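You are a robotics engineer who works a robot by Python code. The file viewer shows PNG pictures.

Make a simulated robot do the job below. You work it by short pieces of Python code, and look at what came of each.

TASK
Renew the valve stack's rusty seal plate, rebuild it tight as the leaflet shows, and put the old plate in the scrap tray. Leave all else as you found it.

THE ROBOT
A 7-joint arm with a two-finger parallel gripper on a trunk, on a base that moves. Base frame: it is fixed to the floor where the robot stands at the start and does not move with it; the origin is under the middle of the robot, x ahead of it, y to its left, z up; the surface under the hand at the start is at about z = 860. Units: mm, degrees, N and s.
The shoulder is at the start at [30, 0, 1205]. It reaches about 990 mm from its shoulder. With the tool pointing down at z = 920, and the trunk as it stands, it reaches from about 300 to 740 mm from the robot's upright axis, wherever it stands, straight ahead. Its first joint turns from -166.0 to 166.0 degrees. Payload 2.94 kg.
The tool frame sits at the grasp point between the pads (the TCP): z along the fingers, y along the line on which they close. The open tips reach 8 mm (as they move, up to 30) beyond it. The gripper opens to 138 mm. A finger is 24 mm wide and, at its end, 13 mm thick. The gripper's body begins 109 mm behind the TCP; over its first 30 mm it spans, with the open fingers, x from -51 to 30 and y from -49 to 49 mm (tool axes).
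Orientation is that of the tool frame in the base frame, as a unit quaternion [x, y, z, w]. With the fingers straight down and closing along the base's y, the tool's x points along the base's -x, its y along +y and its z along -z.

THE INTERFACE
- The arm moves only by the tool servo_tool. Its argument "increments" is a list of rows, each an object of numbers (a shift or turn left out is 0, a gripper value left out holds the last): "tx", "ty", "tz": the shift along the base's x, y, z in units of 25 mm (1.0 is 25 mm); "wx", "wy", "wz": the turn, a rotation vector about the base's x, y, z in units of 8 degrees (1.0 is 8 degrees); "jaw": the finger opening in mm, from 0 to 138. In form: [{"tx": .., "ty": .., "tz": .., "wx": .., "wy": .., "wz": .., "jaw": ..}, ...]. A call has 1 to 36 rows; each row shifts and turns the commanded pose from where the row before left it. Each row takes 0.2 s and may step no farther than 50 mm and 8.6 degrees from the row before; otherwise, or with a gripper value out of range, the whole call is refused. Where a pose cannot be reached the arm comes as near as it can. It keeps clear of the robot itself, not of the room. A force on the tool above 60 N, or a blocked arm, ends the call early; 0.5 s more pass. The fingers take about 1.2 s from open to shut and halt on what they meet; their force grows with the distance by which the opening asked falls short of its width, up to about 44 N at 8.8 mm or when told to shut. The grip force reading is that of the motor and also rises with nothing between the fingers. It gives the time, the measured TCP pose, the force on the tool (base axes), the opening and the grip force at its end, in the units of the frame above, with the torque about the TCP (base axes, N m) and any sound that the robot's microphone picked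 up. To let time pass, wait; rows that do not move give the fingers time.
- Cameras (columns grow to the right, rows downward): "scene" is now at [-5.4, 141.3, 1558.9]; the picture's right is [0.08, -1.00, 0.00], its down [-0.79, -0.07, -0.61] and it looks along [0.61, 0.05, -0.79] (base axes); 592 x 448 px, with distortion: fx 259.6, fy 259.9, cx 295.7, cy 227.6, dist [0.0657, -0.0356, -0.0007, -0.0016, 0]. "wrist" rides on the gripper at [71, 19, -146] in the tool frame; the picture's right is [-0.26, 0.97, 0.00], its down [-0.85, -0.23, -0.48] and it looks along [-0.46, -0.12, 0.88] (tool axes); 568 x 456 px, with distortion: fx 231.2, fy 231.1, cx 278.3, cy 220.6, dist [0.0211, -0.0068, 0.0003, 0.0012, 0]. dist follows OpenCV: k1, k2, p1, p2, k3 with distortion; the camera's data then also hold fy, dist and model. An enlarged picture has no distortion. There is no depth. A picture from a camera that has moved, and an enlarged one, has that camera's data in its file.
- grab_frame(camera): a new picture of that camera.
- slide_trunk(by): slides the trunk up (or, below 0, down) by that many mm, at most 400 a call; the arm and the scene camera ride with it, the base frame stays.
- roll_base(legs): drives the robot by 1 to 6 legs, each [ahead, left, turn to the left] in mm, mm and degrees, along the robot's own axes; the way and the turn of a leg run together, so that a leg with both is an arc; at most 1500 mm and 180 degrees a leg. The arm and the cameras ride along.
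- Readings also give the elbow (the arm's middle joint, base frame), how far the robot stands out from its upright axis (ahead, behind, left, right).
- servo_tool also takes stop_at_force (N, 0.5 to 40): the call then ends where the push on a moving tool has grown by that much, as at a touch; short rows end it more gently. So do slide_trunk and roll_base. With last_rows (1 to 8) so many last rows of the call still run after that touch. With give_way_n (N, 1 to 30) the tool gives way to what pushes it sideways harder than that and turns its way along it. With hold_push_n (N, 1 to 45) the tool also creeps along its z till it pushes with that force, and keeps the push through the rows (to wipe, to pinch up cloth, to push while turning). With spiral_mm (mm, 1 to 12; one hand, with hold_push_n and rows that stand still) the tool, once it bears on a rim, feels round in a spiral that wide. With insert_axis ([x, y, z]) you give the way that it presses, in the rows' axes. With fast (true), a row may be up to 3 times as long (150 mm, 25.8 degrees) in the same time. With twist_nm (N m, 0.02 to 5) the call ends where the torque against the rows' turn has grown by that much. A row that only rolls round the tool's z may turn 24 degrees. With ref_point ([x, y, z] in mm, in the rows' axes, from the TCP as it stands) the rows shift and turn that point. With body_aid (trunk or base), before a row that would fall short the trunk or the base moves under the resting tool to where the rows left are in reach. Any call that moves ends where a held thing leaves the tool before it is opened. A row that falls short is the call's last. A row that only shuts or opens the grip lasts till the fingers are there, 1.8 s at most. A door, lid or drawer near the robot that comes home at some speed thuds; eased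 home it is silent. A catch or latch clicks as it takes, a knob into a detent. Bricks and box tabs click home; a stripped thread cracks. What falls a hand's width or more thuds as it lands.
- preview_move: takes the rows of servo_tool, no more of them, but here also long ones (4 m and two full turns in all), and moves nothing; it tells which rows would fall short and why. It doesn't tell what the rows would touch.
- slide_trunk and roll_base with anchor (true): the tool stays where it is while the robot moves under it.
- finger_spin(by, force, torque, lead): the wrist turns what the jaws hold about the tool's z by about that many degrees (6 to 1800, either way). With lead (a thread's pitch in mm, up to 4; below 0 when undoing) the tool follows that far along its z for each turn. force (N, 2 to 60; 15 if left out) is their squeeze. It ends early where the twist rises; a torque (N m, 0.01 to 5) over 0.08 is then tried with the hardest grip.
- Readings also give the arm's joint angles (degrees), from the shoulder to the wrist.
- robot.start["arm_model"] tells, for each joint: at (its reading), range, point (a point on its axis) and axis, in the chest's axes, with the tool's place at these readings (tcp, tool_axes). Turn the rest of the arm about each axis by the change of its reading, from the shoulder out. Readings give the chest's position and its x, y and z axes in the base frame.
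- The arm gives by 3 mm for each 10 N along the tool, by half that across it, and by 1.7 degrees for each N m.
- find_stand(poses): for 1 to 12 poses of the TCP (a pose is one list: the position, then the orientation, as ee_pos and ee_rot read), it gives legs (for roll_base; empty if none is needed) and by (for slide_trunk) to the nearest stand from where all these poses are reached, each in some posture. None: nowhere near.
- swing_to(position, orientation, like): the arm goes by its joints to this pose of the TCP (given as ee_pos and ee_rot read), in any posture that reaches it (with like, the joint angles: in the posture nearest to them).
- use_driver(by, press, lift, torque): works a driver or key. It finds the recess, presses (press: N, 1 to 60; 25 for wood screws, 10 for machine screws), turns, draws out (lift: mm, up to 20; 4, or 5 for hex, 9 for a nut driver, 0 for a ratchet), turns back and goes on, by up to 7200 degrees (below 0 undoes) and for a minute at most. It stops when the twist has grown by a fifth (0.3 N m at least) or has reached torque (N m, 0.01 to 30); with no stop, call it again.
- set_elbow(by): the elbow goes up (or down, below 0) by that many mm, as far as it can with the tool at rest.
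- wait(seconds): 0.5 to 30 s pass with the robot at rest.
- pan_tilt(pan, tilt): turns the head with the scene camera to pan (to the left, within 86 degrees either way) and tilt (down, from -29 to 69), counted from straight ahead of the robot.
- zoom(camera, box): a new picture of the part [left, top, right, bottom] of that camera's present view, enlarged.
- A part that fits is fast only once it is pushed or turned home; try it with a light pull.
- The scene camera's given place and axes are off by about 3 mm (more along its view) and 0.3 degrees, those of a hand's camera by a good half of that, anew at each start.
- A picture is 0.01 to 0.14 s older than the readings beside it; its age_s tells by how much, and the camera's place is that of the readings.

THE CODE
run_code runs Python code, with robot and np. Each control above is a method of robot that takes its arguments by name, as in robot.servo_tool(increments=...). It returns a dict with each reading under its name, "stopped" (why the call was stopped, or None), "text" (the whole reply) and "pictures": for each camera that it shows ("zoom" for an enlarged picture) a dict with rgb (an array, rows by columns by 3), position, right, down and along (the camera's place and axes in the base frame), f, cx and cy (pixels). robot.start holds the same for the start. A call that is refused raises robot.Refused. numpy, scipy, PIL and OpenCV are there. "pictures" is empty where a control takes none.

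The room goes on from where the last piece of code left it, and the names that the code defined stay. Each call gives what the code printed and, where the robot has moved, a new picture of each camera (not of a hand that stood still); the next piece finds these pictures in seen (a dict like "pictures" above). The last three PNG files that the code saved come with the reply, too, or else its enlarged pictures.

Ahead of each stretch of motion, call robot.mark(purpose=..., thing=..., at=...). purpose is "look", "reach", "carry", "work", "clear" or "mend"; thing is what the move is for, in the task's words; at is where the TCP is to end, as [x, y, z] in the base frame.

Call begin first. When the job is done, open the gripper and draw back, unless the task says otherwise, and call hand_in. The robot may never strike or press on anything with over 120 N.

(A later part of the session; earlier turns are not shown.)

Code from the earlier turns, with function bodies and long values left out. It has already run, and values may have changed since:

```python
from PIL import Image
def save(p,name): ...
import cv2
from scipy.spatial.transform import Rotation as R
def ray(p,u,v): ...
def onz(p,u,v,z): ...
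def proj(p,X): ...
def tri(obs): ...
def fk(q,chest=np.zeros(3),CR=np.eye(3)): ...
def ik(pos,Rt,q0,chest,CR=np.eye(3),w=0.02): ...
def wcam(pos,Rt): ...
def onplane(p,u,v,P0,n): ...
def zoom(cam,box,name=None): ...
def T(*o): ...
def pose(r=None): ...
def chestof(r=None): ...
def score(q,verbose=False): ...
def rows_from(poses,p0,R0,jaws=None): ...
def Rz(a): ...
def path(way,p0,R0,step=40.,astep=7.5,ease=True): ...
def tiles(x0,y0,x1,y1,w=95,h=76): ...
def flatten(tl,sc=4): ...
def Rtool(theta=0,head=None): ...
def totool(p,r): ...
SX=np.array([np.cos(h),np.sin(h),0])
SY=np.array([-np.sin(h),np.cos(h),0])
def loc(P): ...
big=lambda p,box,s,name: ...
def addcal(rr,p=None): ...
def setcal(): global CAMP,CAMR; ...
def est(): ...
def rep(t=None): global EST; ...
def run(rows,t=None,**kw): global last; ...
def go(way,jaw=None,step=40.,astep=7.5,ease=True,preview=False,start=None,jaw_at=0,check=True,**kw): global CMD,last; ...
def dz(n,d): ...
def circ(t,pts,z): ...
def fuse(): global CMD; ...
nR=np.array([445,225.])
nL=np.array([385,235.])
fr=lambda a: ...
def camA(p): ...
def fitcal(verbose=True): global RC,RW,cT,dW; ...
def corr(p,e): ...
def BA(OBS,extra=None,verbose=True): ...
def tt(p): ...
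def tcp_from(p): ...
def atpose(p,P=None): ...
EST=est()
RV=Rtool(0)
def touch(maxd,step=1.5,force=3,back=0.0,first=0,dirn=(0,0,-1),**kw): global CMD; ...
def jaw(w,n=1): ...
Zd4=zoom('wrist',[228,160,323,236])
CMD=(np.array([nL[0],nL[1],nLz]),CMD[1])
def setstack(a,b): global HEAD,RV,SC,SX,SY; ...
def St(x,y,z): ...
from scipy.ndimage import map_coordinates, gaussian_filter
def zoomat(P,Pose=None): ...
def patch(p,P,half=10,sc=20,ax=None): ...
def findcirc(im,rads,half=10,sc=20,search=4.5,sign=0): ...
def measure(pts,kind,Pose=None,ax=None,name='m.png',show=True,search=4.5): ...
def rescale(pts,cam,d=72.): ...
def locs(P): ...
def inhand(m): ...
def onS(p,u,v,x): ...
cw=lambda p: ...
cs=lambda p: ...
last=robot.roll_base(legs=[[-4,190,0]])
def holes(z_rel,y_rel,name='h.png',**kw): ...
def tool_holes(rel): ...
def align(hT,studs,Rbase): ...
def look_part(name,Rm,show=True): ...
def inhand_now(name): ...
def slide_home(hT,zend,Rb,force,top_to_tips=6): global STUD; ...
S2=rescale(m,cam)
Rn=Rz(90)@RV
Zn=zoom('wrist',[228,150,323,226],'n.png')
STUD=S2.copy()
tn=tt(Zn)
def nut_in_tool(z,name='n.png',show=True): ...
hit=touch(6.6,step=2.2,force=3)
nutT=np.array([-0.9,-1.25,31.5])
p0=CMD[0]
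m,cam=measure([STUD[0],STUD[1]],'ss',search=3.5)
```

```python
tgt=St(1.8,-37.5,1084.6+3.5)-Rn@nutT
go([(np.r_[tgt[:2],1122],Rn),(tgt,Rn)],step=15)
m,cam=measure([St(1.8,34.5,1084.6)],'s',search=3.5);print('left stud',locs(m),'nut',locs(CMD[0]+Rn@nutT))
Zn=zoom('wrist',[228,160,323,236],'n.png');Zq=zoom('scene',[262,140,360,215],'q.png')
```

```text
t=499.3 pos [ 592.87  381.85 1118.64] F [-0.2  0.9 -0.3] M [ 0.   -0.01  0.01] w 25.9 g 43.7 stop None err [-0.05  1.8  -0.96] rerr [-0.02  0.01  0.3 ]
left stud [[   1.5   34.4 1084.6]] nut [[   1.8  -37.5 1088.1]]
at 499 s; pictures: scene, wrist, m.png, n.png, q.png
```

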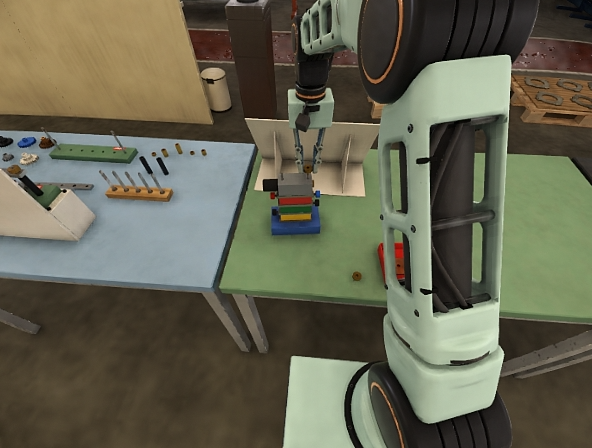

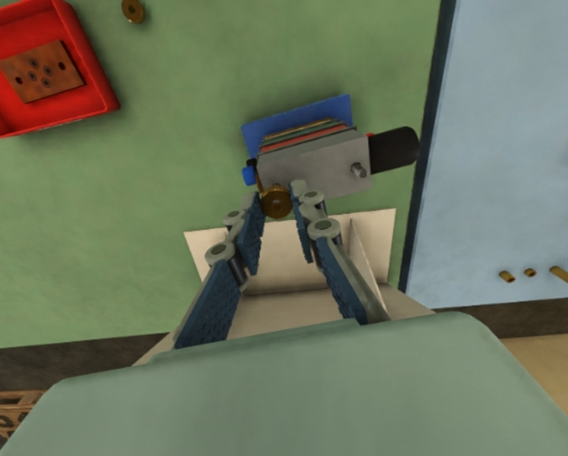

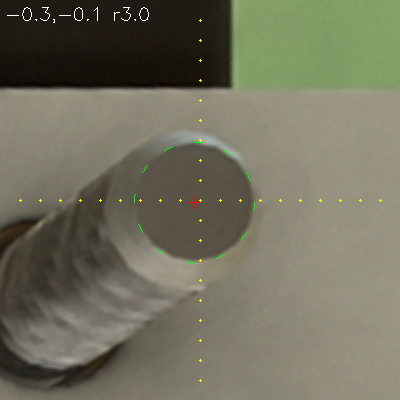

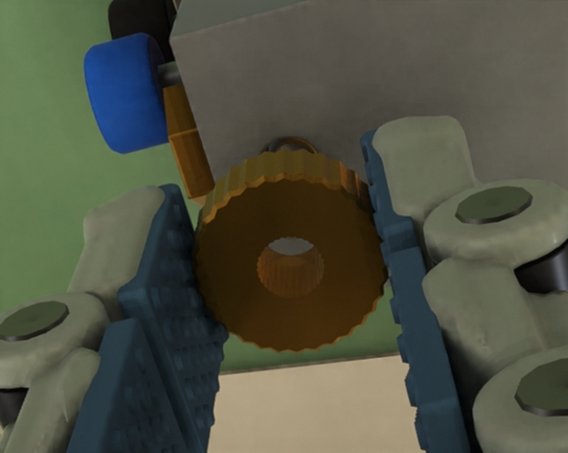

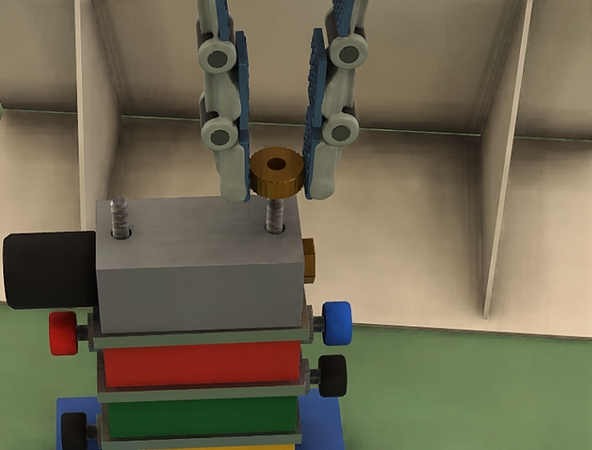

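```python
go([(CMD[0]-0.3*SX-0.1*SY-[0,0,1],Rn)])
hit=touch(21,step=1.3,force=4);print(hit,locs(CMD[0]))
Zn=zoom('wrist',[228,160,323,236],'n.png');Zq=zoom('scene',[262,140,360,215],'q.png')
```

```text
t=500.0 pos [ 591.55  380.19 1117.1 ] F [ 0.5  0.4 -1. ] M [ 0.   -0.02 -0.03] w 25.9 g 43.5 stop None err [-1.08  0.25 -1.5 ] rerr [-0.09 -0.03  0.24]
t=503.7 pos [ 593.8   379.87 1100.81] F [3.4 0.3 0.1] M [ 0.06 -0.04  0.  ] w 25.9 g 44.0 stop stopped in row 16: the force on the tool changed by as much as was asked; the commanded pose now lies on the row's line, as far along as the tool got | stopped in row 16: the force on the tool changed by as much as was asked; the commanded pose now lies on the row's line, as far along as the tool got
True [[   0.6   -36.35 1100.55]]
at 504 s; pictures: scene, wrist, n.png, q.png
```

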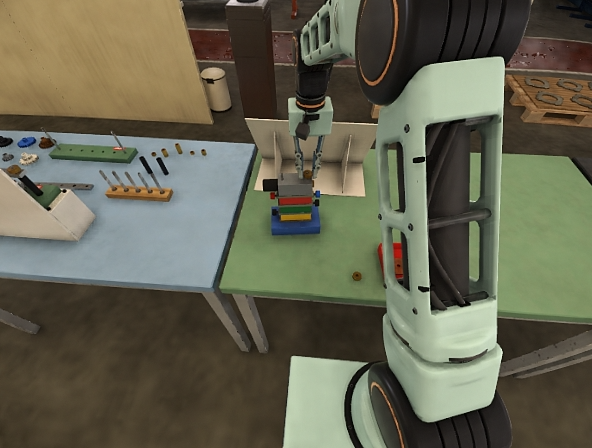

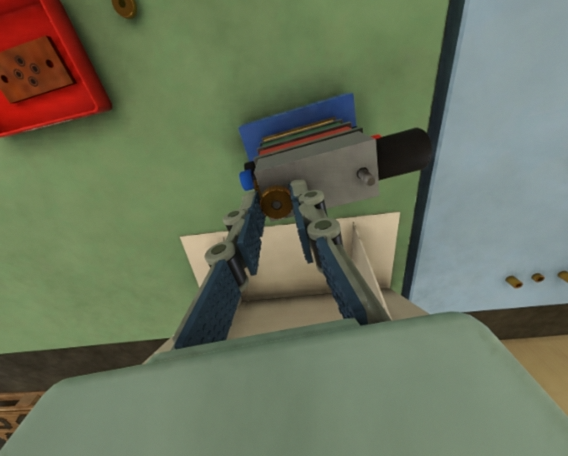

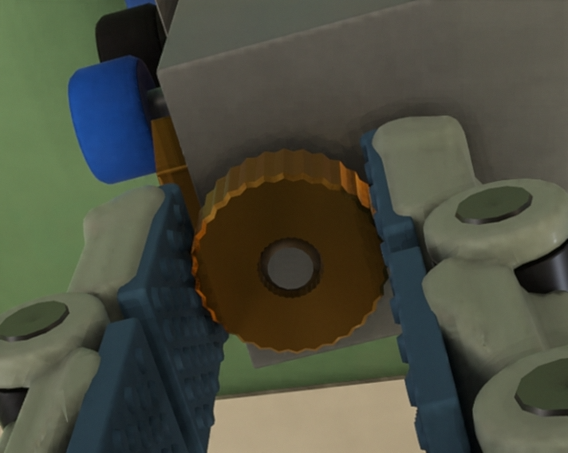

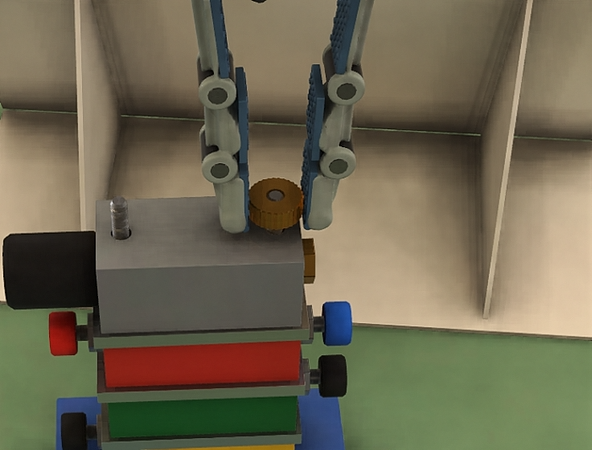

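```python
robot.mark(purpose='work',thing='right thumb nut',at=(CMD[0]-[0,0,5]).tolist())
run([dict(tx=0.5/25,tz=-0.4/25)])
last=robot.finger_spin(by=1800,force=20,torque=0.8,lead=1.25)
rep();print(last['joint angles'])
Zn=zoom('wrist',[228,160,323,236],'n.png');Zq=zoom('scene',[262,140,360,215],'q.png')
```

```text
t=503.9 pos [ 593.78  379.87 1100.8 ] F [ 3.4 -0.2 -0.4] M [ 0.07 -0.06  0.01] w 25.9 g 43.8 stop None
t=570.3 pos [ 593.09  380.1  1096.18] F [-0.2 -1.   0.6] M [-0.03  0.02 -0.01] w 39.7 g 0.2 stop None | mean force: [0.15, 0.12, -0.29] | fingers rolled: 1260.0 | strokes: 8
[-42.9, 37.5, -39.1, 84.1, 24.5, 66.4, 172.6]
at 570 s; pictures: scene, wrist, n.png, q.png
```

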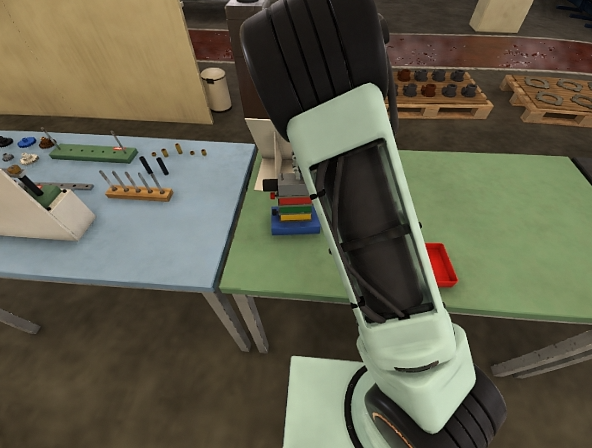

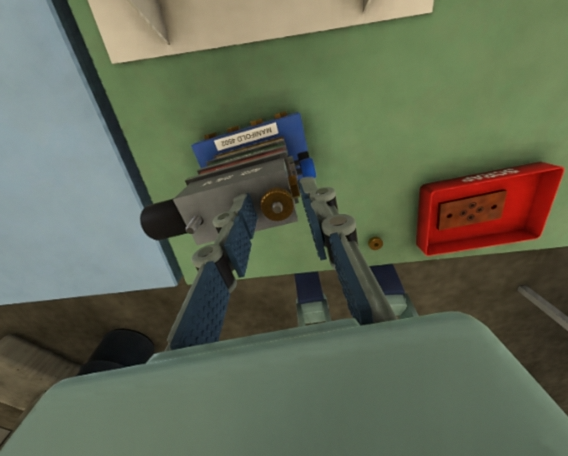

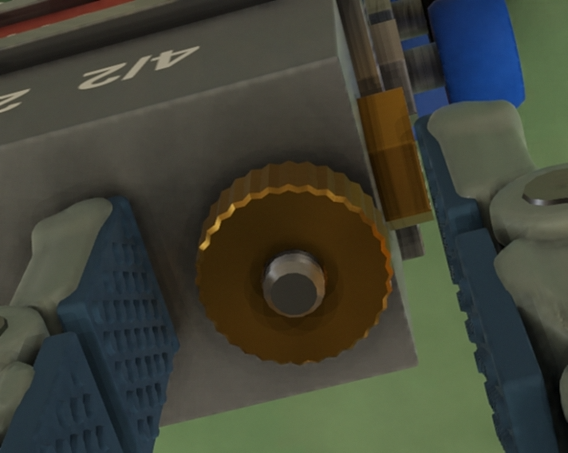

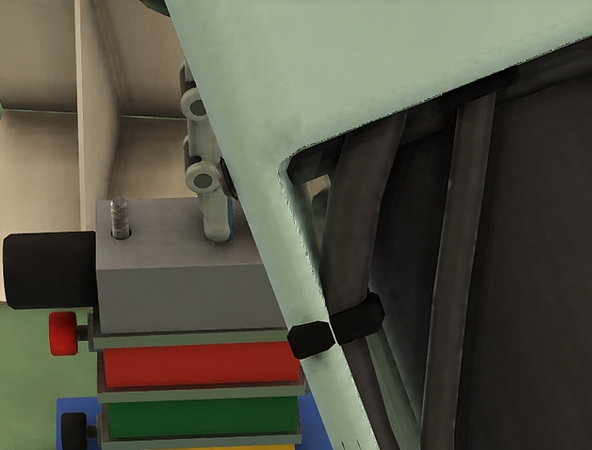

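```python
fuse();tn=tt(Zn)
for z in (18,19,20):print(z,circ(tn,[(293,186),(298,365),(197,275),(393,270)],z))
for z in (12,13,14,15):print(z,onz(tn,294,293,z))
for z in (30,31,32,33):print(z,np.linalg.norm(onz(tn,338,55,z)-onz(tn,418,366,z)))
print(CMD[1])
```

```text
fuse [ 592.8  380.2 1094.4] [ 593.09  380.1  1096.18] [ 593.13  379.18 1096.04]
18 (array([-2.22, -0.89]), np.float64(12.866008355478392))
19 (array([-2.67, -1.01]), np.float64(12.944459625938622))
20 (array([-3.12, -1.14]), np.float64(13.022910896398857))
12 [-1.43 -0.79 12.  ]
13 [-1.89 -0.92 13.  ]
14 [-2.35 -1.06 14.  ]
15 [-2.81 -1.19 15.  ]
30 47.487535051050926
31 47.75735059111371
32 48.0271661311765
33 48.296981671239294
[[ 1.    0.05  0.01]
 [ 0.05 -1.   -0.  ]
 [ 0.01  0.   -1.  ]]
at 570 s; pictures: none, as the robot has not moved
```

```python
run([dict(tx=-1.0/25,tz=1.5/25)])
last=robot.finger_spin(by=900,force=20,torque=0.8,lead=1.25)
rep();print(last['text'])
Zn=zoom('wrist',[228,160,323,236],'n.png')
```

```text
t=570.9 pos [ 591.76  380.55 1097.24] F [-0.5 -0.3  0.1] M [-0.03 -0.03  0.01] w 39.7 g 0.1 stop None
t=601.9 pos [ 592.13  380.1  1096.16] F [ 0.5 -0.6  0.3] M [0.   0.02 0.  ] w 39.2 g 0.1 stop it turns too hard, or the strokes slip, at about 0.55 N m | mean force: [-0.03, 0.27, -0.12] | fingers rolled: 193.0 | strokes: 4 | stopped: it turns too hard, or the strokes slip, at about 0.55 N m
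clock: 601.9
ee_pos: [591.8, 380.1, 1095.7]
ee_rot: [0.557, 0.83, 0.005, -0.001]
ft_force: [0.5, -0.6, 0.3]
mean force: [-0.03, 0.27, -0.12]
torque: [0.0, 0.02, 0.0]
width: 39.2
grip_force: 0.1
joint angles: [-25.8, 32.9, -13.3, 83.9, 8.6, 63.9, 73.8]
elbow: [262.4, 332.3, 1488.6]
trunk travel left (down, up): [-425.0, 28.0]
robot x, y, heading: [26.0, 266.9, -4.3]
stands out: [614.0, 283.0, 283.0, 283.0]
chest position: [23.0, 264.1, 1205.9]
chest axes: [[0.9966, -0.082, 0.0], [0.082, 0.9966, 0.0], [0.0, 0.0, 1.0]]
head pan, tilt: [4.8, 52.2]
fingers rolled: 193.0
strokes: 4
stopped: it turns too hard, or the strokes slip, at about 0.55 N m
at 602 s; pictures: scene, wrist, n.png
```

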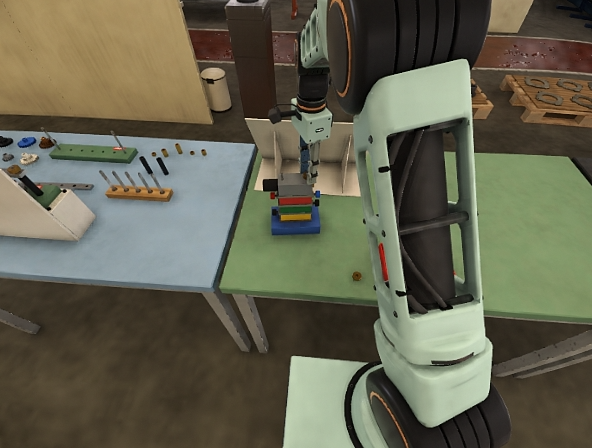

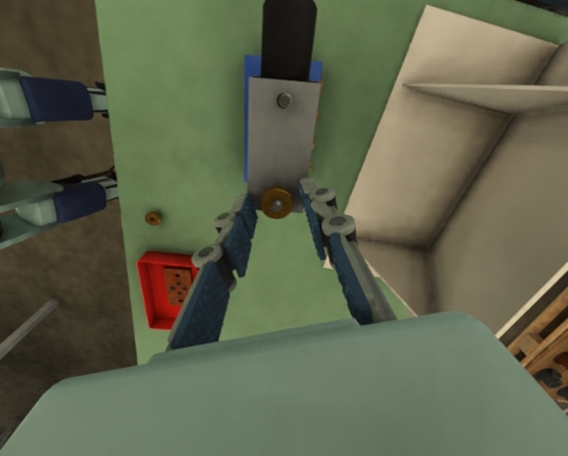

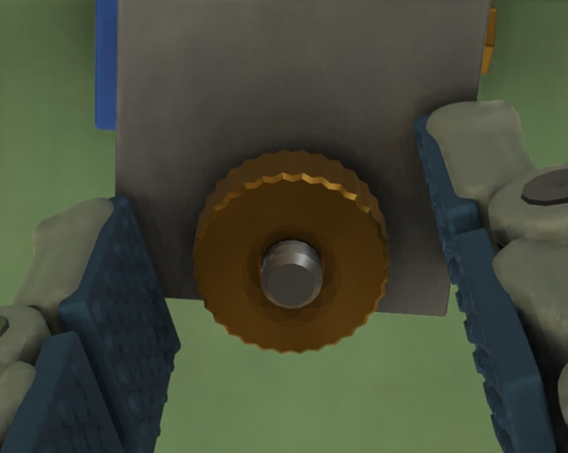

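```python
fuse();p0,R0=CMD;print(np.degrees(R.from_matrix(R0@RV.T).as_rotvec()))
robot.mark(purpose='clear',thing='right thumb nut',at=(p0+[0,0,30]).tolist())
robot.mark(purpose='reach',thing='left thumb nut',at=[nL[0],nL[1],892])
go([(p0+[0,0,14],R0),(p0+[-3,-3,30],R0),([480,310,1105],Rz(55)@RV),([nL[0]+4,nL[1]+3,980],Rz(86)@RV),([nL[0],nL[1],911],Rn)],step=38)
Zn=zoom('wrist',[228,150,323,226],'n.png')
```

```text
fuse [ 591.8  380.1 1095.7] [ 592.13  380.1  1096.16] [ 592.16  378.83 1095.77]
[ 0.53 -0.29 19.76]
t=605.2 pos [384.84 235.57 911.51] F [0.4 0.4 0. ] M [-0.01 -0.02  0.03] w 39.2 g 0.1 stop None err [-0.16  0.57  0.51] rerr [ 0.16  0.23 -0.29]
at 605 s; pictures: scene, wrist, n.png
```

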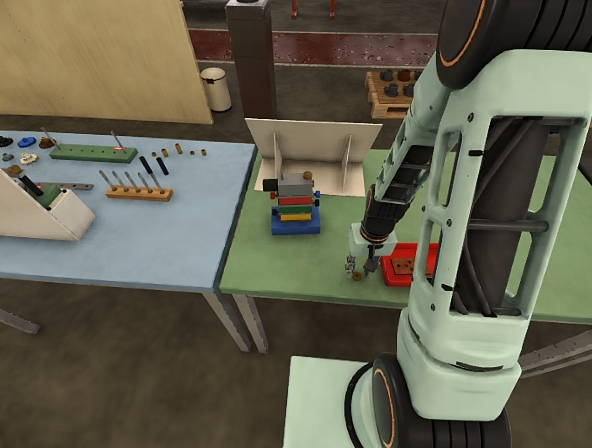

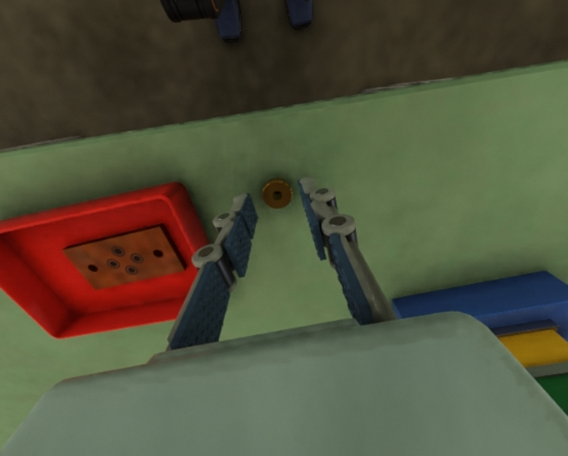

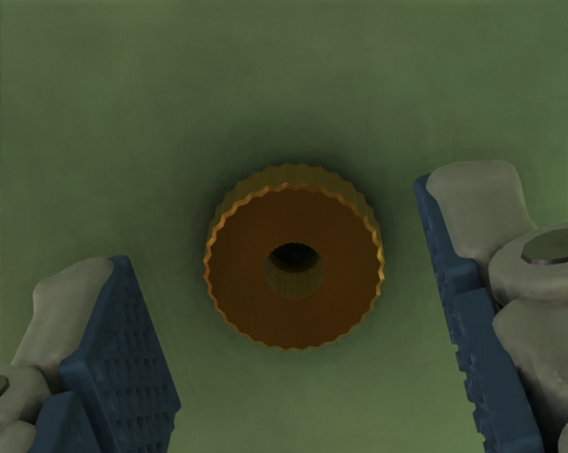

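```python
tn=tt(Zn)
for z in (37,38,39):print(z,circ(tn,[(293,184),(296,350),(204,266),(384,264)],z))
c,_=circ(tn,[(293,184),(296,350),(204,266),(384,264)],38.3)
d=Rn@np.array([c[0]+0.4,c[1]+1.1,0]);print(d)
go([(CMD[0]+d+[0,0,-12],Rn)],step=12)
hit=touch(6.9,step=2.3,force=3);print(hit,CMD[0])
jaw(10);assert 24<last['width']<28
robot.mark(purpose='carry',thing='left thumb nut',at=(STUD[1]+[0,0,19]).tolist())
p0=CMD[0]
go([(p0+[0,0,35],Rn),([465,350,1085],Rn),(St(-52,26,1123),Rn),(St(-38,33,1122),Rn)],step=38)
m,cam=measure([St(0.8,35,1083.5)],'s',search=4);print('stud',locs(m))
nut_in_tool(19.3)
Za2=zoom('wrist',[200,165,330,270],'a.png')
```

```text
37 (array([-0.34, -0.6 ]), np.float64(12.743647377342917))
38 (array([-0.73, -0.72]), np.float64(12.81328479470544))
39 (array([-1.12, -0.83]), np.float64(12.882922212067967))
[0.43 0.37 0.  ]
t=605.9 pos [385.51 235.54 898.41] F [ 0.4 -0.1 -0.1] M [-0.01  0.    0.03] w 39.2 g 0.1 stop None err [ 0.08  0.16 -0.59] rerr [ 0.1   0.24 -0.28]
t=607.5 pos [386.29 235.77 890.4 ] F [0.4 0.8 1.2] M [-0.02 -0.03  0.01] w 39.2 g 0.1 stop stopped in row 4: the force on the tool changed by as much as was asked; the commanded pose now lies on the row's line, as far along as the tool got | stopped in row 4: the force on the tool changed by as much as was asked; the commanded pose now lies on the row's line, as far along as the tool got
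True [385.43 235.37 890.56]
t=608.3 pos [386.17 235.68 890.29] F [-0.3  0.3  0.3] M [-0.01  0.   -0.01] w 26.0 g 44.1 stop None | mean force: [-0.15, -0.11, 0.6]
t=611.4 pos [ 550.72  447.61 1121.86] F [-0.7  0.  -0.8] M [-0.01 -0.01 -0.04] w 26.0 g 43.9 stop None err [-0.26  0.1  -0.14] rerr [ 0.15  0.19 -0.32]
stud [[   0.9   35.6 1083.5]]
at 611 s; pictures: scene, wrist, m.png, n.png, a.png
```

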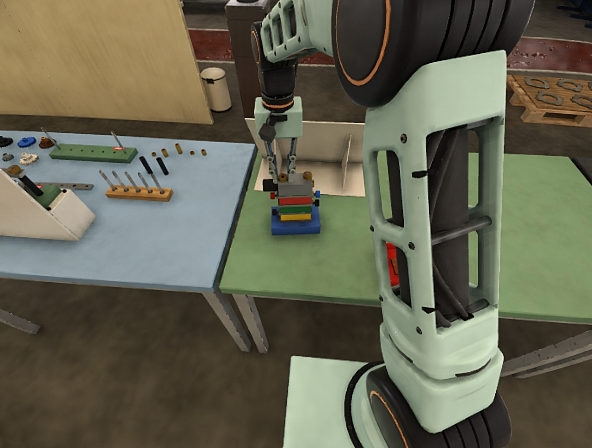

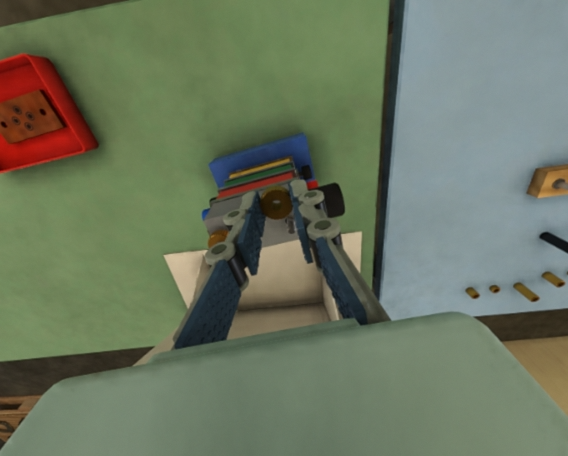

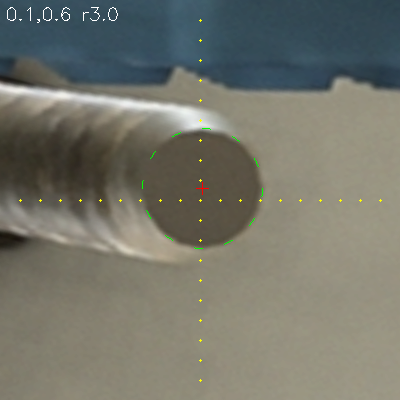

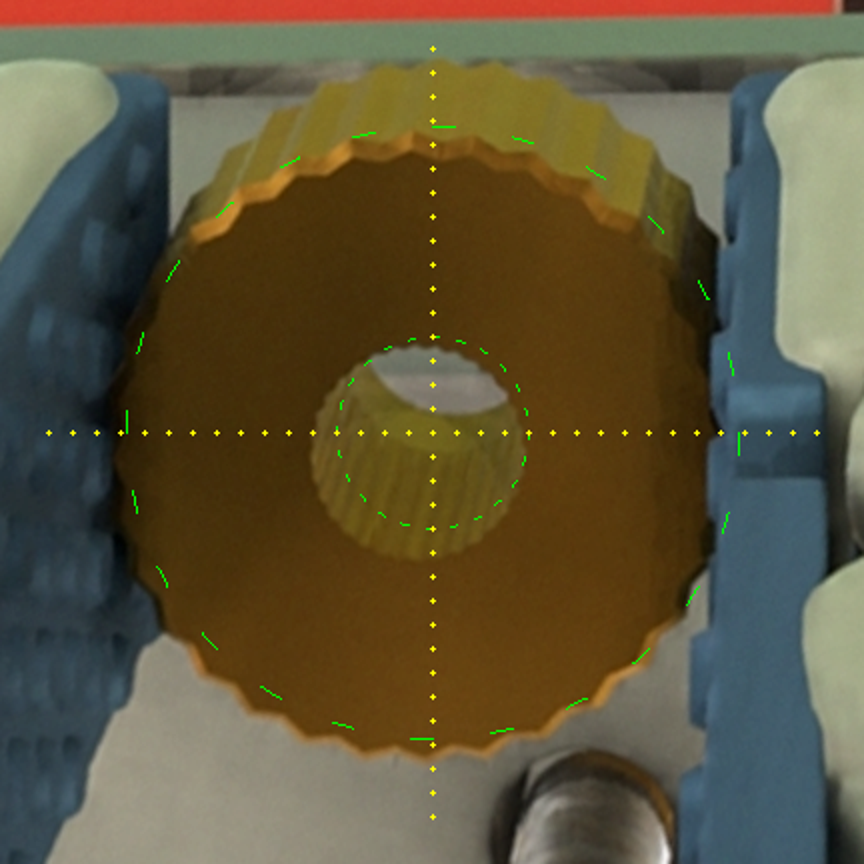

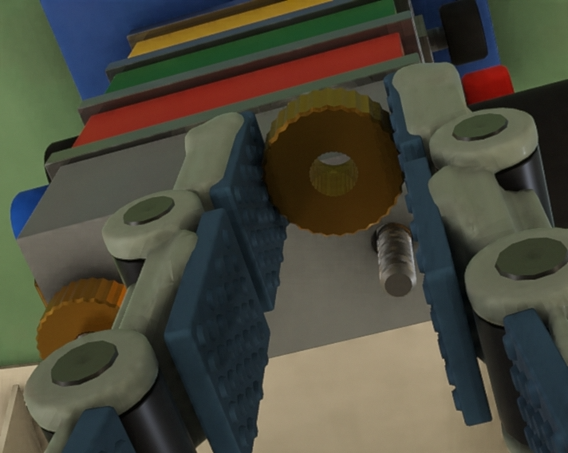

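```python
mL,camL=m[0].copy(),cam.copy()
nutT=np.array([-0.7,-1.2,30.0])
tgt=St(0.8,35.6,1083.5+3.5)-Rn@nutT
go([(np.r_[tgt[:2],1121],Rn),(tgt,Rn)],step=15)
m,cam=measure([St(0.9,-36.4,1083.5)],'s',search=3);print('right stud',locs(m),'nut',locs(CMD[0]+Rn@nutT))
for z in (1082.5,1083.5,1084.5):
    a=camL+(mL-camL)*(z-camL[2])/(mL[2]-camL[2]);b=cam+(m[0]-cam)*(z-cam[2])/(m[0][2]-cam[2]);print(z,locs(a),locs(b))
Zq=zoom('scene',[245,140,343,215],'q.png')
```

```text
t=612.7 pos [ 589.45  451.87 1115.39] F [ 0.9  0.1 -0.5] M [-0.01 -0.01  0.  ] w 26.0 g 44.0 stop None err [ 0.57 -1.13 -1.61] rerr [ 0.09  0.19 -0.31]
right stud [[   1.3  -36.3 1083.5]] nut [[   0.8   35.6 1087. ]]
1082.5 [[   1.5    35.51 1082.5 ]] [[   1.71  -36.82 1082.5 ]]
1083.5 [[   0.9   35.6 1083.5]] [[   1.3  -36.3 1083.5]]
1084.5 [[   0.3    35.69 1084.5 ]] [[   0.89  -35.78 1084.5 ]]
at 613 s; pictures: scene, wrist, m.png, q.png
```

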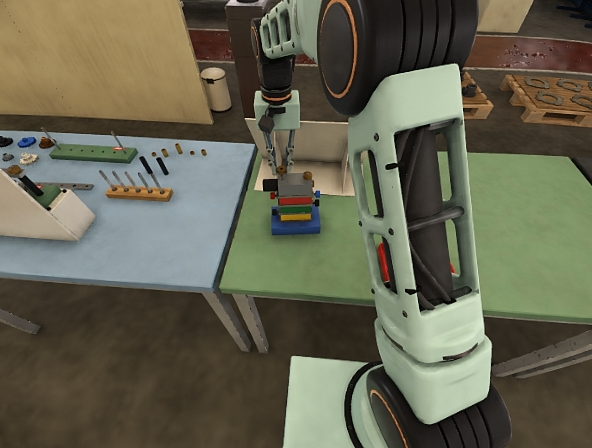

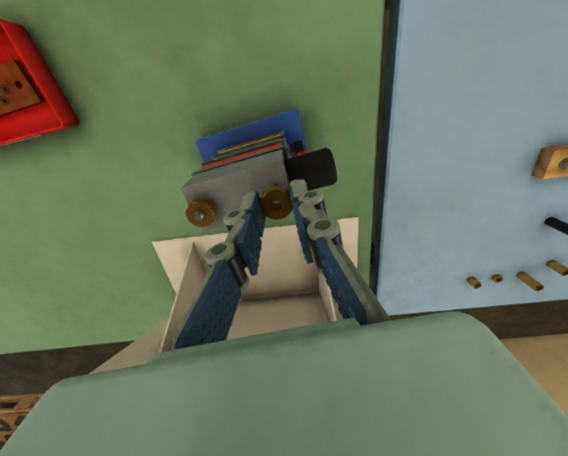

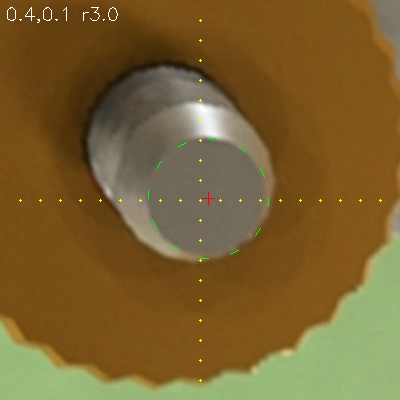

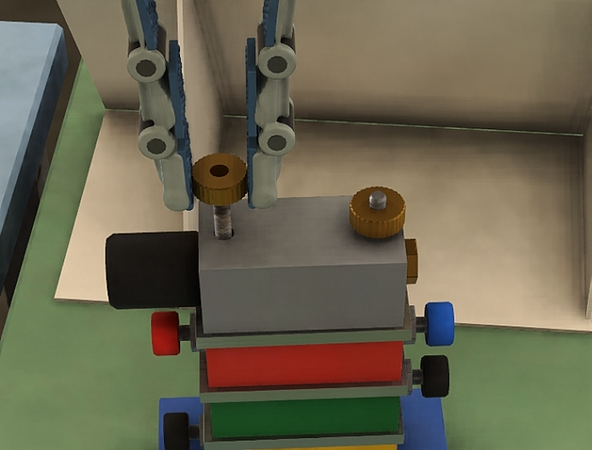

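```python
hit=touch(22,step=1.3,force=4);print(hit,locs(CMD[0]))
Zn=zoom('wrist',[228,160,323,236],'n.png');Zq=zoom('scene',[245,140,343,215],'q.png')
```

```text
t=616.3 pos [ 590.47  452.43 1099.95] F [ 3.  -1.5  0.4] M [-0.03 -0.08  0.  ] w 26.0 g 43.6 stop stopped in row 16: the force on the tool changed by as much as was asked; the commanded pose now lies on the row's line, as far along as the tool got | stopped in row 16: the force on the tool changed by as much as was asked; the commanded pose now lies on the row's line, as far along as the tool got
True [[   0.1   36.8 1099.2]]
at 616 s; pictures: scene, wrist, n.png, q.png
```

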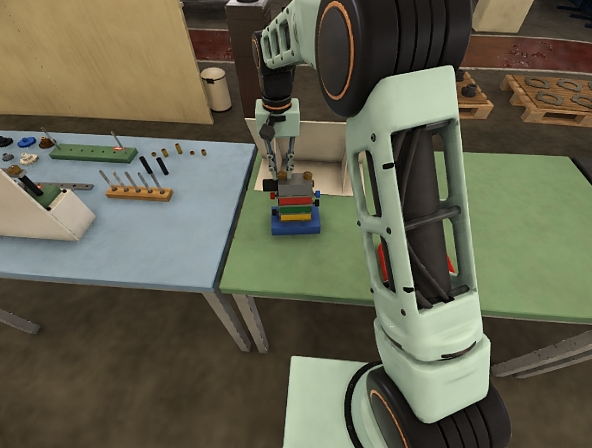

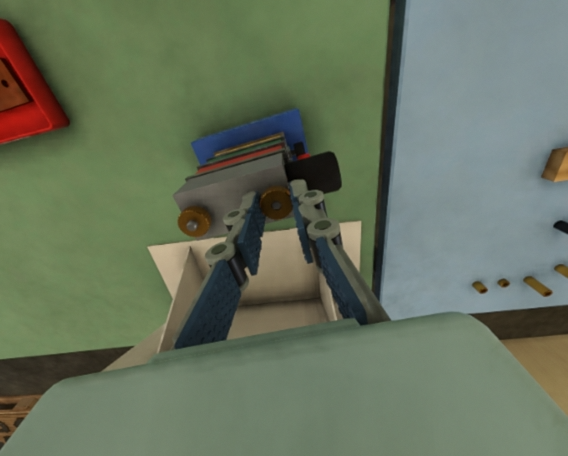

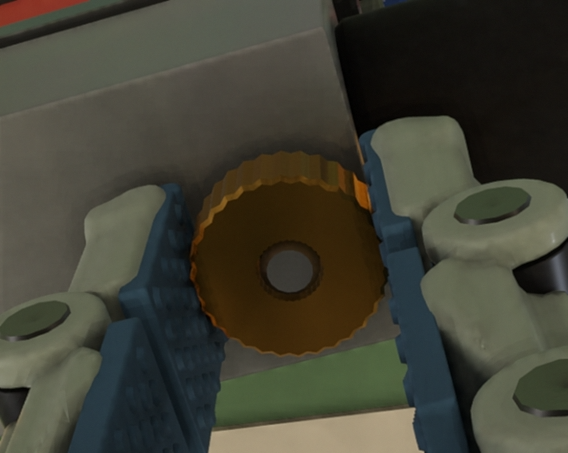

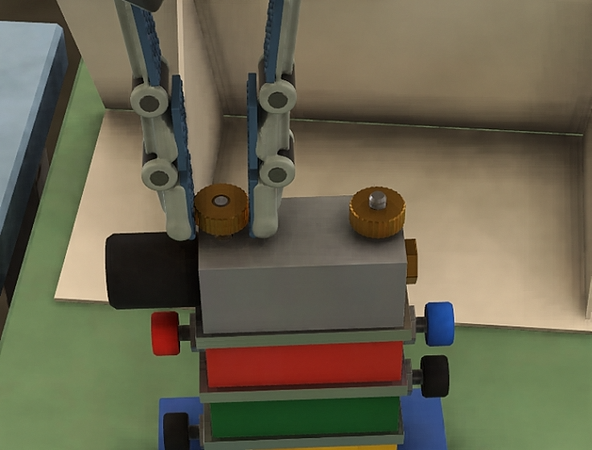

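```python
robot.mark(purpose='work',thing='left thumb nut',at=(CMD[0]-[0,0,3]).tolist())
last=robot.finger_spin(by=720,force=20,torque=0.8,lead=1.25)
rep();print(last['joint angles'])
Zn=zoom('wrist',[228,160,323,236],'n.png');fuse();print(CMD[1])
```

```text
t=660.4 pos [ 589.33  452.51 1097.54] F [ 0.3 -0.6 -0.1] M [0.02 0.02 0.01] w 38.5 g 0.1 stop None | mean force: [0.09, 0.09, 0.03] | fingers rolled: 720.0 | strokes: 6
[-21.8, 35.5, 3.5, 78.4, -1.9, 66.6, 18.9]
fuse [ 588.6  452.3 1097.2] [ 589.33  452.51 1097.54] [ 588.8   451.52 1096.94]
[[-1.   -0.03 -0.01]
 [-0.03  1.    0.  ]
 [ 0.01  0.   -1.  ]]
at 660 s; pictures: scene, wrist, n.png
```

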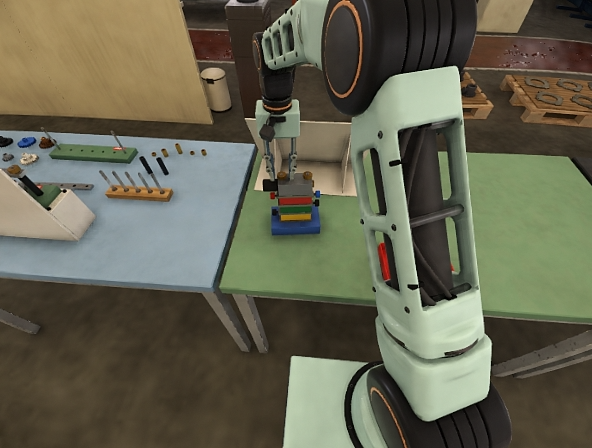

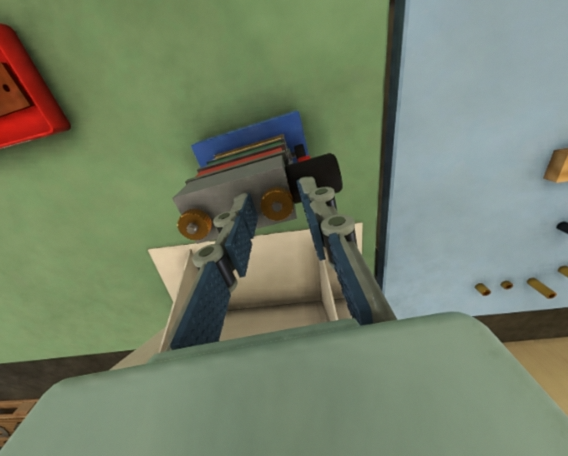

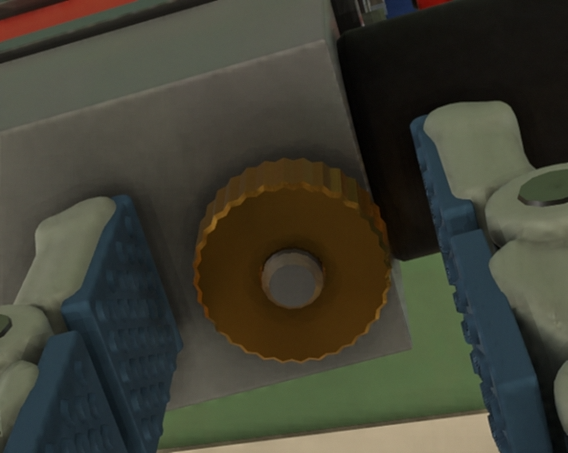

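```python
tn=tt(Zn);print(circ(tn,[(292,182),(297,362),(194,272),(391,268)],17.3))
run([dict(tx=0.6/25,tz=2.0/25)])
last=robot.finger_spin(by=1260,force=20,torque=0.8,lead=1.25)
rep();print(last['joint angles'])
Zn=zoom('wrist',[228,160,323,236],'n.png')
```

```text
(array([-1.34, -0.99]), np.float64(12.852328122519237))
t=660.9 pos [ 589.9   452.41 1098.95] F [-0.1  0.5 -0.1] M [ 0.03 -0.02  0.  ] w 38.5 g 0.0 stop None
t=716.9 pos [ 589.47  452.58 1092.89] F [0.4 0.  0.9] M [0.   0.   0.02] w 38.5 g 0.2 stop the twist at the wrist rose to the torque asked for | mean force: [0.15, 0.2, 0.44] | fingers rolled: 780.0 | strokes: 7 | stopped: the twist at the wrist rose to the torque asked for
[-29.6, 35.8, -9.0, 78.8, 6.6, 66.2, 78.6]
at 717 s; pictures: scene, wrist, n.png
```

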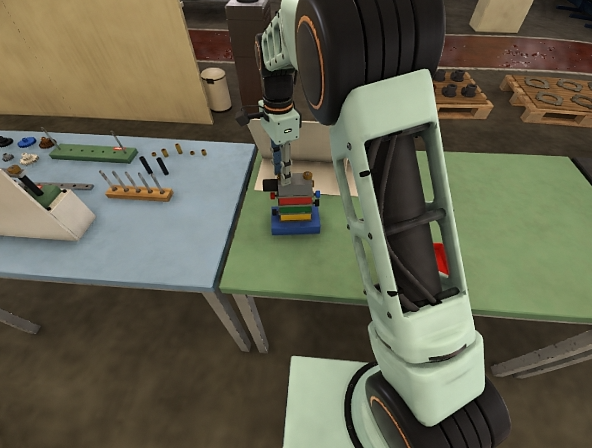

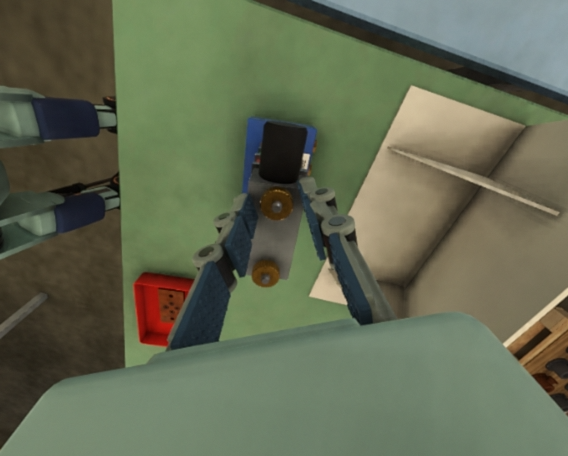

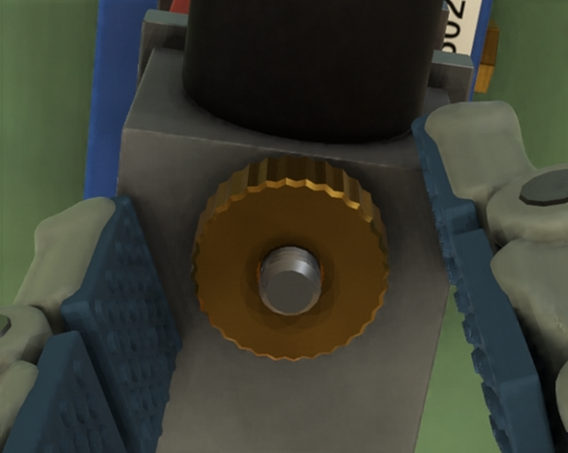

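```python
fuse();tn=tt(Zn);print(CMD[1])
for z in (16,17,18,19):print(z,circ(tn,[(290,179),(295,360),(192,268),(389,266)],z))
a=CMD[0]+CMD[1]@np.array([-0.8,-0.9,12.0])
m,cam=measure([a-72*SY,a],'ss',search=3);mm=rescale(m,cam);print(locs(mm),inhand(mm))
```

```text
fuse [ 589.8  451.5 1093. ] [ 589.47  452.58 1092.89] [ 589.04  451.01 1093.97]
[[-0.44  0.9  -0.01]
 [ 0.9   0.44  0.01]
 [ 0.01 -0.   -1.  ]]
16 (array([-0.36, -0.98]), np.float64(12.76712284330218))
17 (array([-0.8 , -1.11]), np.float64(12.845932243569496))
18 (array([-1.24, -1.24]), np.float64(12.924741643836796))
19 (array([-1.69, -1.36]), np.float64(13.003551044104086))
[[  -0.17  -37.38 1082.59]
 [  -0.37   34.62 1082.59]] [[-66.52 -29.99   9.88]
 [ -0.54  -1.2   10.69]]
at 717 s; pictures: m.png
```

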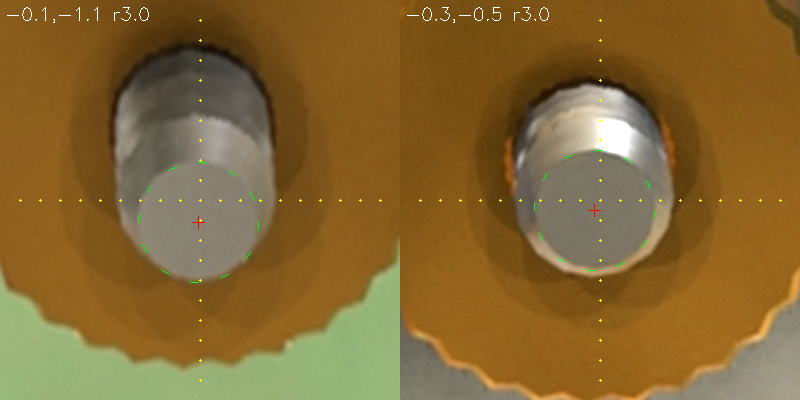

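```python
def knurl(ztop,P):
    # phase of the knurl round the nut, in the stack's axes
    p=zoomat(P);th=np.radians(np.arange(0,360,0.5));out=[]
    for rr in (12.4,12.6,12.8):
        X_=P+rr*(np.cos(th)[:,None]*SX+np.sin(th)[:,None]*SY);uv=proj(p,X_)
        out.append(map_coordinates(np.asarray(p['rgb'])[...,0].astype(float),[uv[:,1],uv[:,0]],order=1))
    return p,np.mean(out,0)
robot.mark(purpose='work',thing='left thumb nut',at=(CMD[0]+[0,0,2]).tolist())
go([(CMD[0]+[0,0,2],CMD[1])])
jaw(10)
Zk0=zoom('wrist',[228,160,323,236],'k0.png')
run([dict(wz=-2/8)]*12+[dict()]*2,twist_nm=0.8)
print(last['text'])
Zk1=zoom('wrist',[228,160,323,236],'k1.png')
```

```text
t=717.6 pos [ 589.9   451.49 1095.99] F [0.4 0.5 0.8] M [-0.01  0.03 -0.01] w 38.5 g 0.0 stop None err [ 0.46 -0.21  0.7 ] rerr [0.12 0.03 0.16]
t=718.3 pos [ 589.83  451.44 1095.98] F [ 0.7  0.1 -0.2] M [ 0.01 -0.11  0.  ] w 25.3 g 43.9 stop None | mean force: [0.2, -0.05, -0.07]
t=721.6 pos [ 589.55  451.69 1096.48] F [ 0.4 -0.3 -1.4] M [ 0.02 -0.09  0.12] w 25.6 g 44.1 stop None | mean force: [-0.29, -0.12, 0.44]
clock: 721.6
ee_pos: [589.7, 451.1, 1095.7]
ee_rot: [0.691, 0.723, 0.002, -0.004]
ft_force: [0.4, -0.3, -1.4]
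mean force: [-0.29, -0.12, 0.44]
torque: [0.02, -0.09, 0.12]
width: 25.6
grip_force: 44.1
joint angles: [-33.1, 35.8, -14.1, 79.1, 9.5, 66.3, 100.2]
elbow: [261.3, 367.7, 1478.0]
joints allow a turn about the tool's z of: [100.0, -310.0]
trunk travel left (down, up): [-425.0, 28.0]
robot x, y, heading: [26.0, 266.9, -4.3]
stands out: [600.0, 283.0, 330.0, 283.0]
chest position: [23.0, 264.1, 1205.9]
chest axes: [[0.9966, -0.082, 0.0], [0.082, 0.9966, 0.0], [0.0, 0.0, 1.0]]
head pan, tilt: [4.8, 52.2]
at 722 s; pictures: scene, wrist, k0.png, k1.png
```

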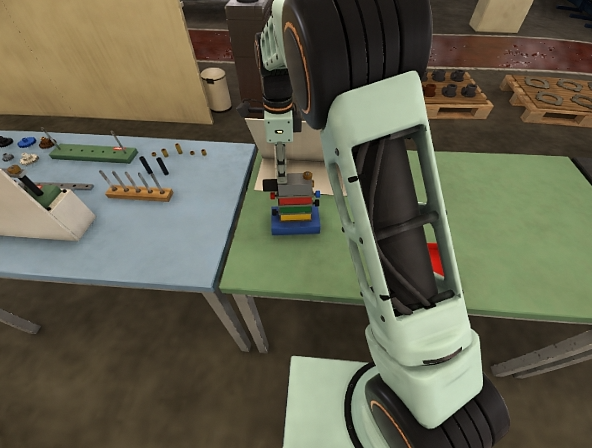

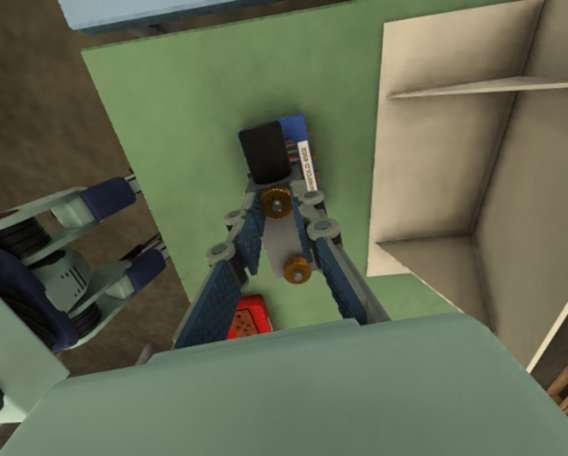

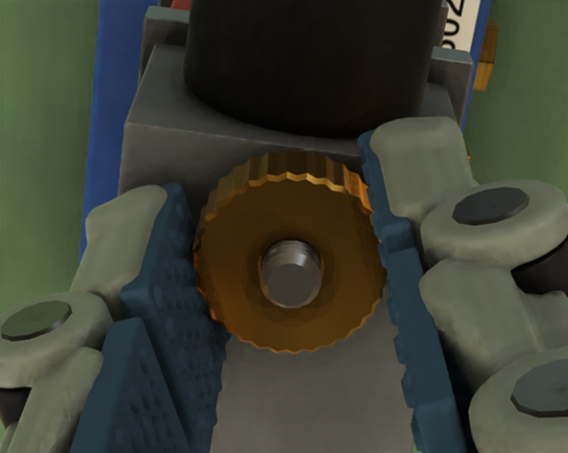

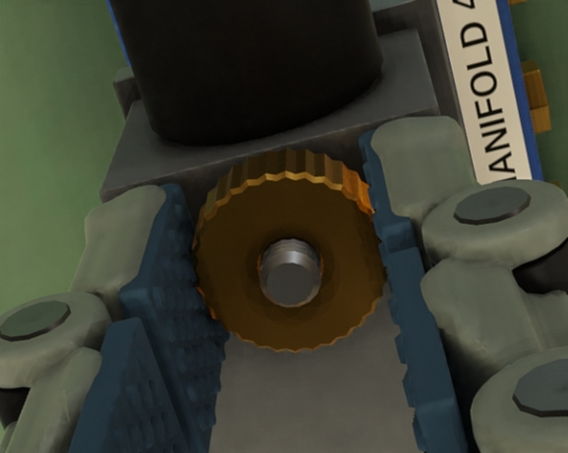

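```python
y0=R.from_matrix(EST[1]@RV.T).as_rotvec(degrees=True)[2]
run([dict(wz=-2/8)]*30,twist_nm=0.3)
y1=R.from_matrix(EST[1]@RV.T).as_rotvec(degrees=True)[2];print(y0,y1,y1-y0)
Zk2=zoom('wrist',[228,160,323,236],'k2.png')
def prof(Z):
    t=tt(Z);th=np.radians(np.arange(-180,180,0.25));o=[]
    for rr in (12.3,12.5,12.7):
        X_=np.array([-0.7,-1.1,19.3])+rr*np.c_[np.cos(th),np.sin(th),0*th];uv=proj(t,X_)
        o.append(map_coordinates(np.asarray(Z['rgb'])[...,0].astype(float),[uv[:,1],uv[:,0]],order=1))
    return np.degrees(th),np.mean(o,0)
for Z in (Zk0,Zk1,Zk2):
    th,v=prof(Z);k=np.abs(th)<45;v=v-gaussian_filter(v,24)
    c=[(abs(np.sum(v[k]*np.exp(-1j*n*np.radians(th[k])))),n,np.degrees(np.angle(np.sum(v[k]*np.exp(-1j*n*np.radians(th[k])))))/n) for n in (28,30,32,34,36)]
    print([(round(a),n,round(p,1)) for a,n,p in c])
```

```text
t=723.7 pos [ 589.96  451.84 1095.24] F [-1.   1.1  0.4] M [-0.01  0.03 -0.16] w 24.2 g 43.6 stop stopped in row 9: the torque grew by the amount asked; the commanded pose is now the measured one | stopped in row 9: the torque grew by the amount asked; the commanded pose is now the measured one
0.16734451969574096 -13.497867869613245 -13.665212389308985
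[(1362, 28, np.float64(-1.9)), (2194, 30, np.float64(-3.2)), (2456, 32, np.float64(-3.4)), (1626, 34, np.float64(-3.7)), (1098, 36, np.float64(5.0))]
[(1574, 28, np.float64(-5.1)), (1482, 30, np.float64(-5.0)), (1305, 32, np.float64(-3.4)), (1609, 34, np.float64(-2.6)), (1086, 36, np.float64(-2.9))]
[(1184, 28, np.float64(0.3)), (3080, 30, np.float64(0.9)), (3966, 32, np.float64(0.7)), (2553, 34, np.float64(0.3)), (565, 36, np.float64(-1.3))]
at 724 s; pictures: scene, wrist, k2.png
```

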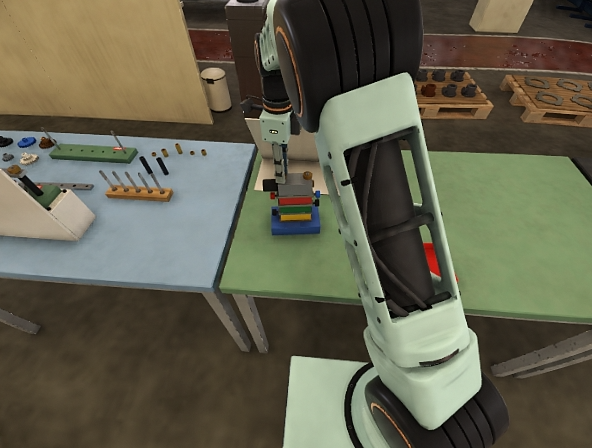

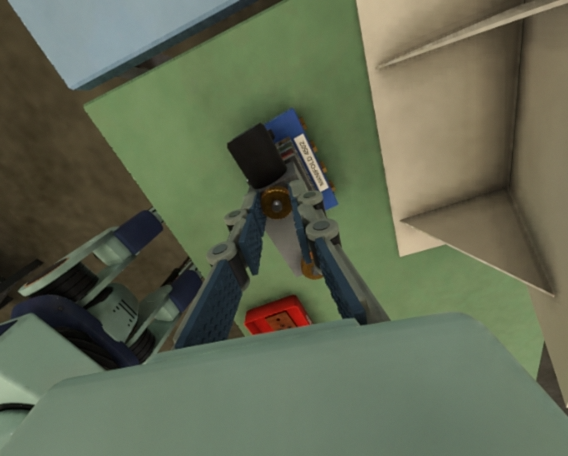

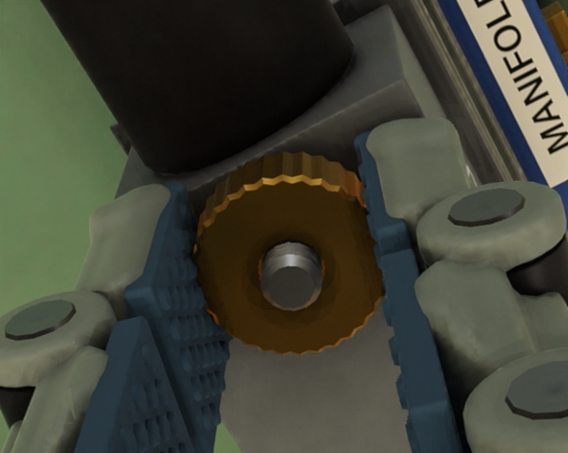

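```python
y0=y1
run([dict(wz=-1.5/8)]*14,twist_nm=0.85)
y1=R.from_matrix(EST[1]@RV.T).as_rotvec(degrees=True)[2];print(y0,y1,y1-y0)
Zk3=zoom('wrist',[228,160,323,236],'k3.png')
```

```text
t=727.6 pos [ 589.24  451.28 1096.31] F [-0.8 -0.2 -0.6] M [ 0.03 -0.01  0.36] w 25.9 g 43.6 stop None
-13.497867869613245 -33.5759495807668 -20.07808171115356
at 728 s; pictures: scene, wrist, k3.png
```

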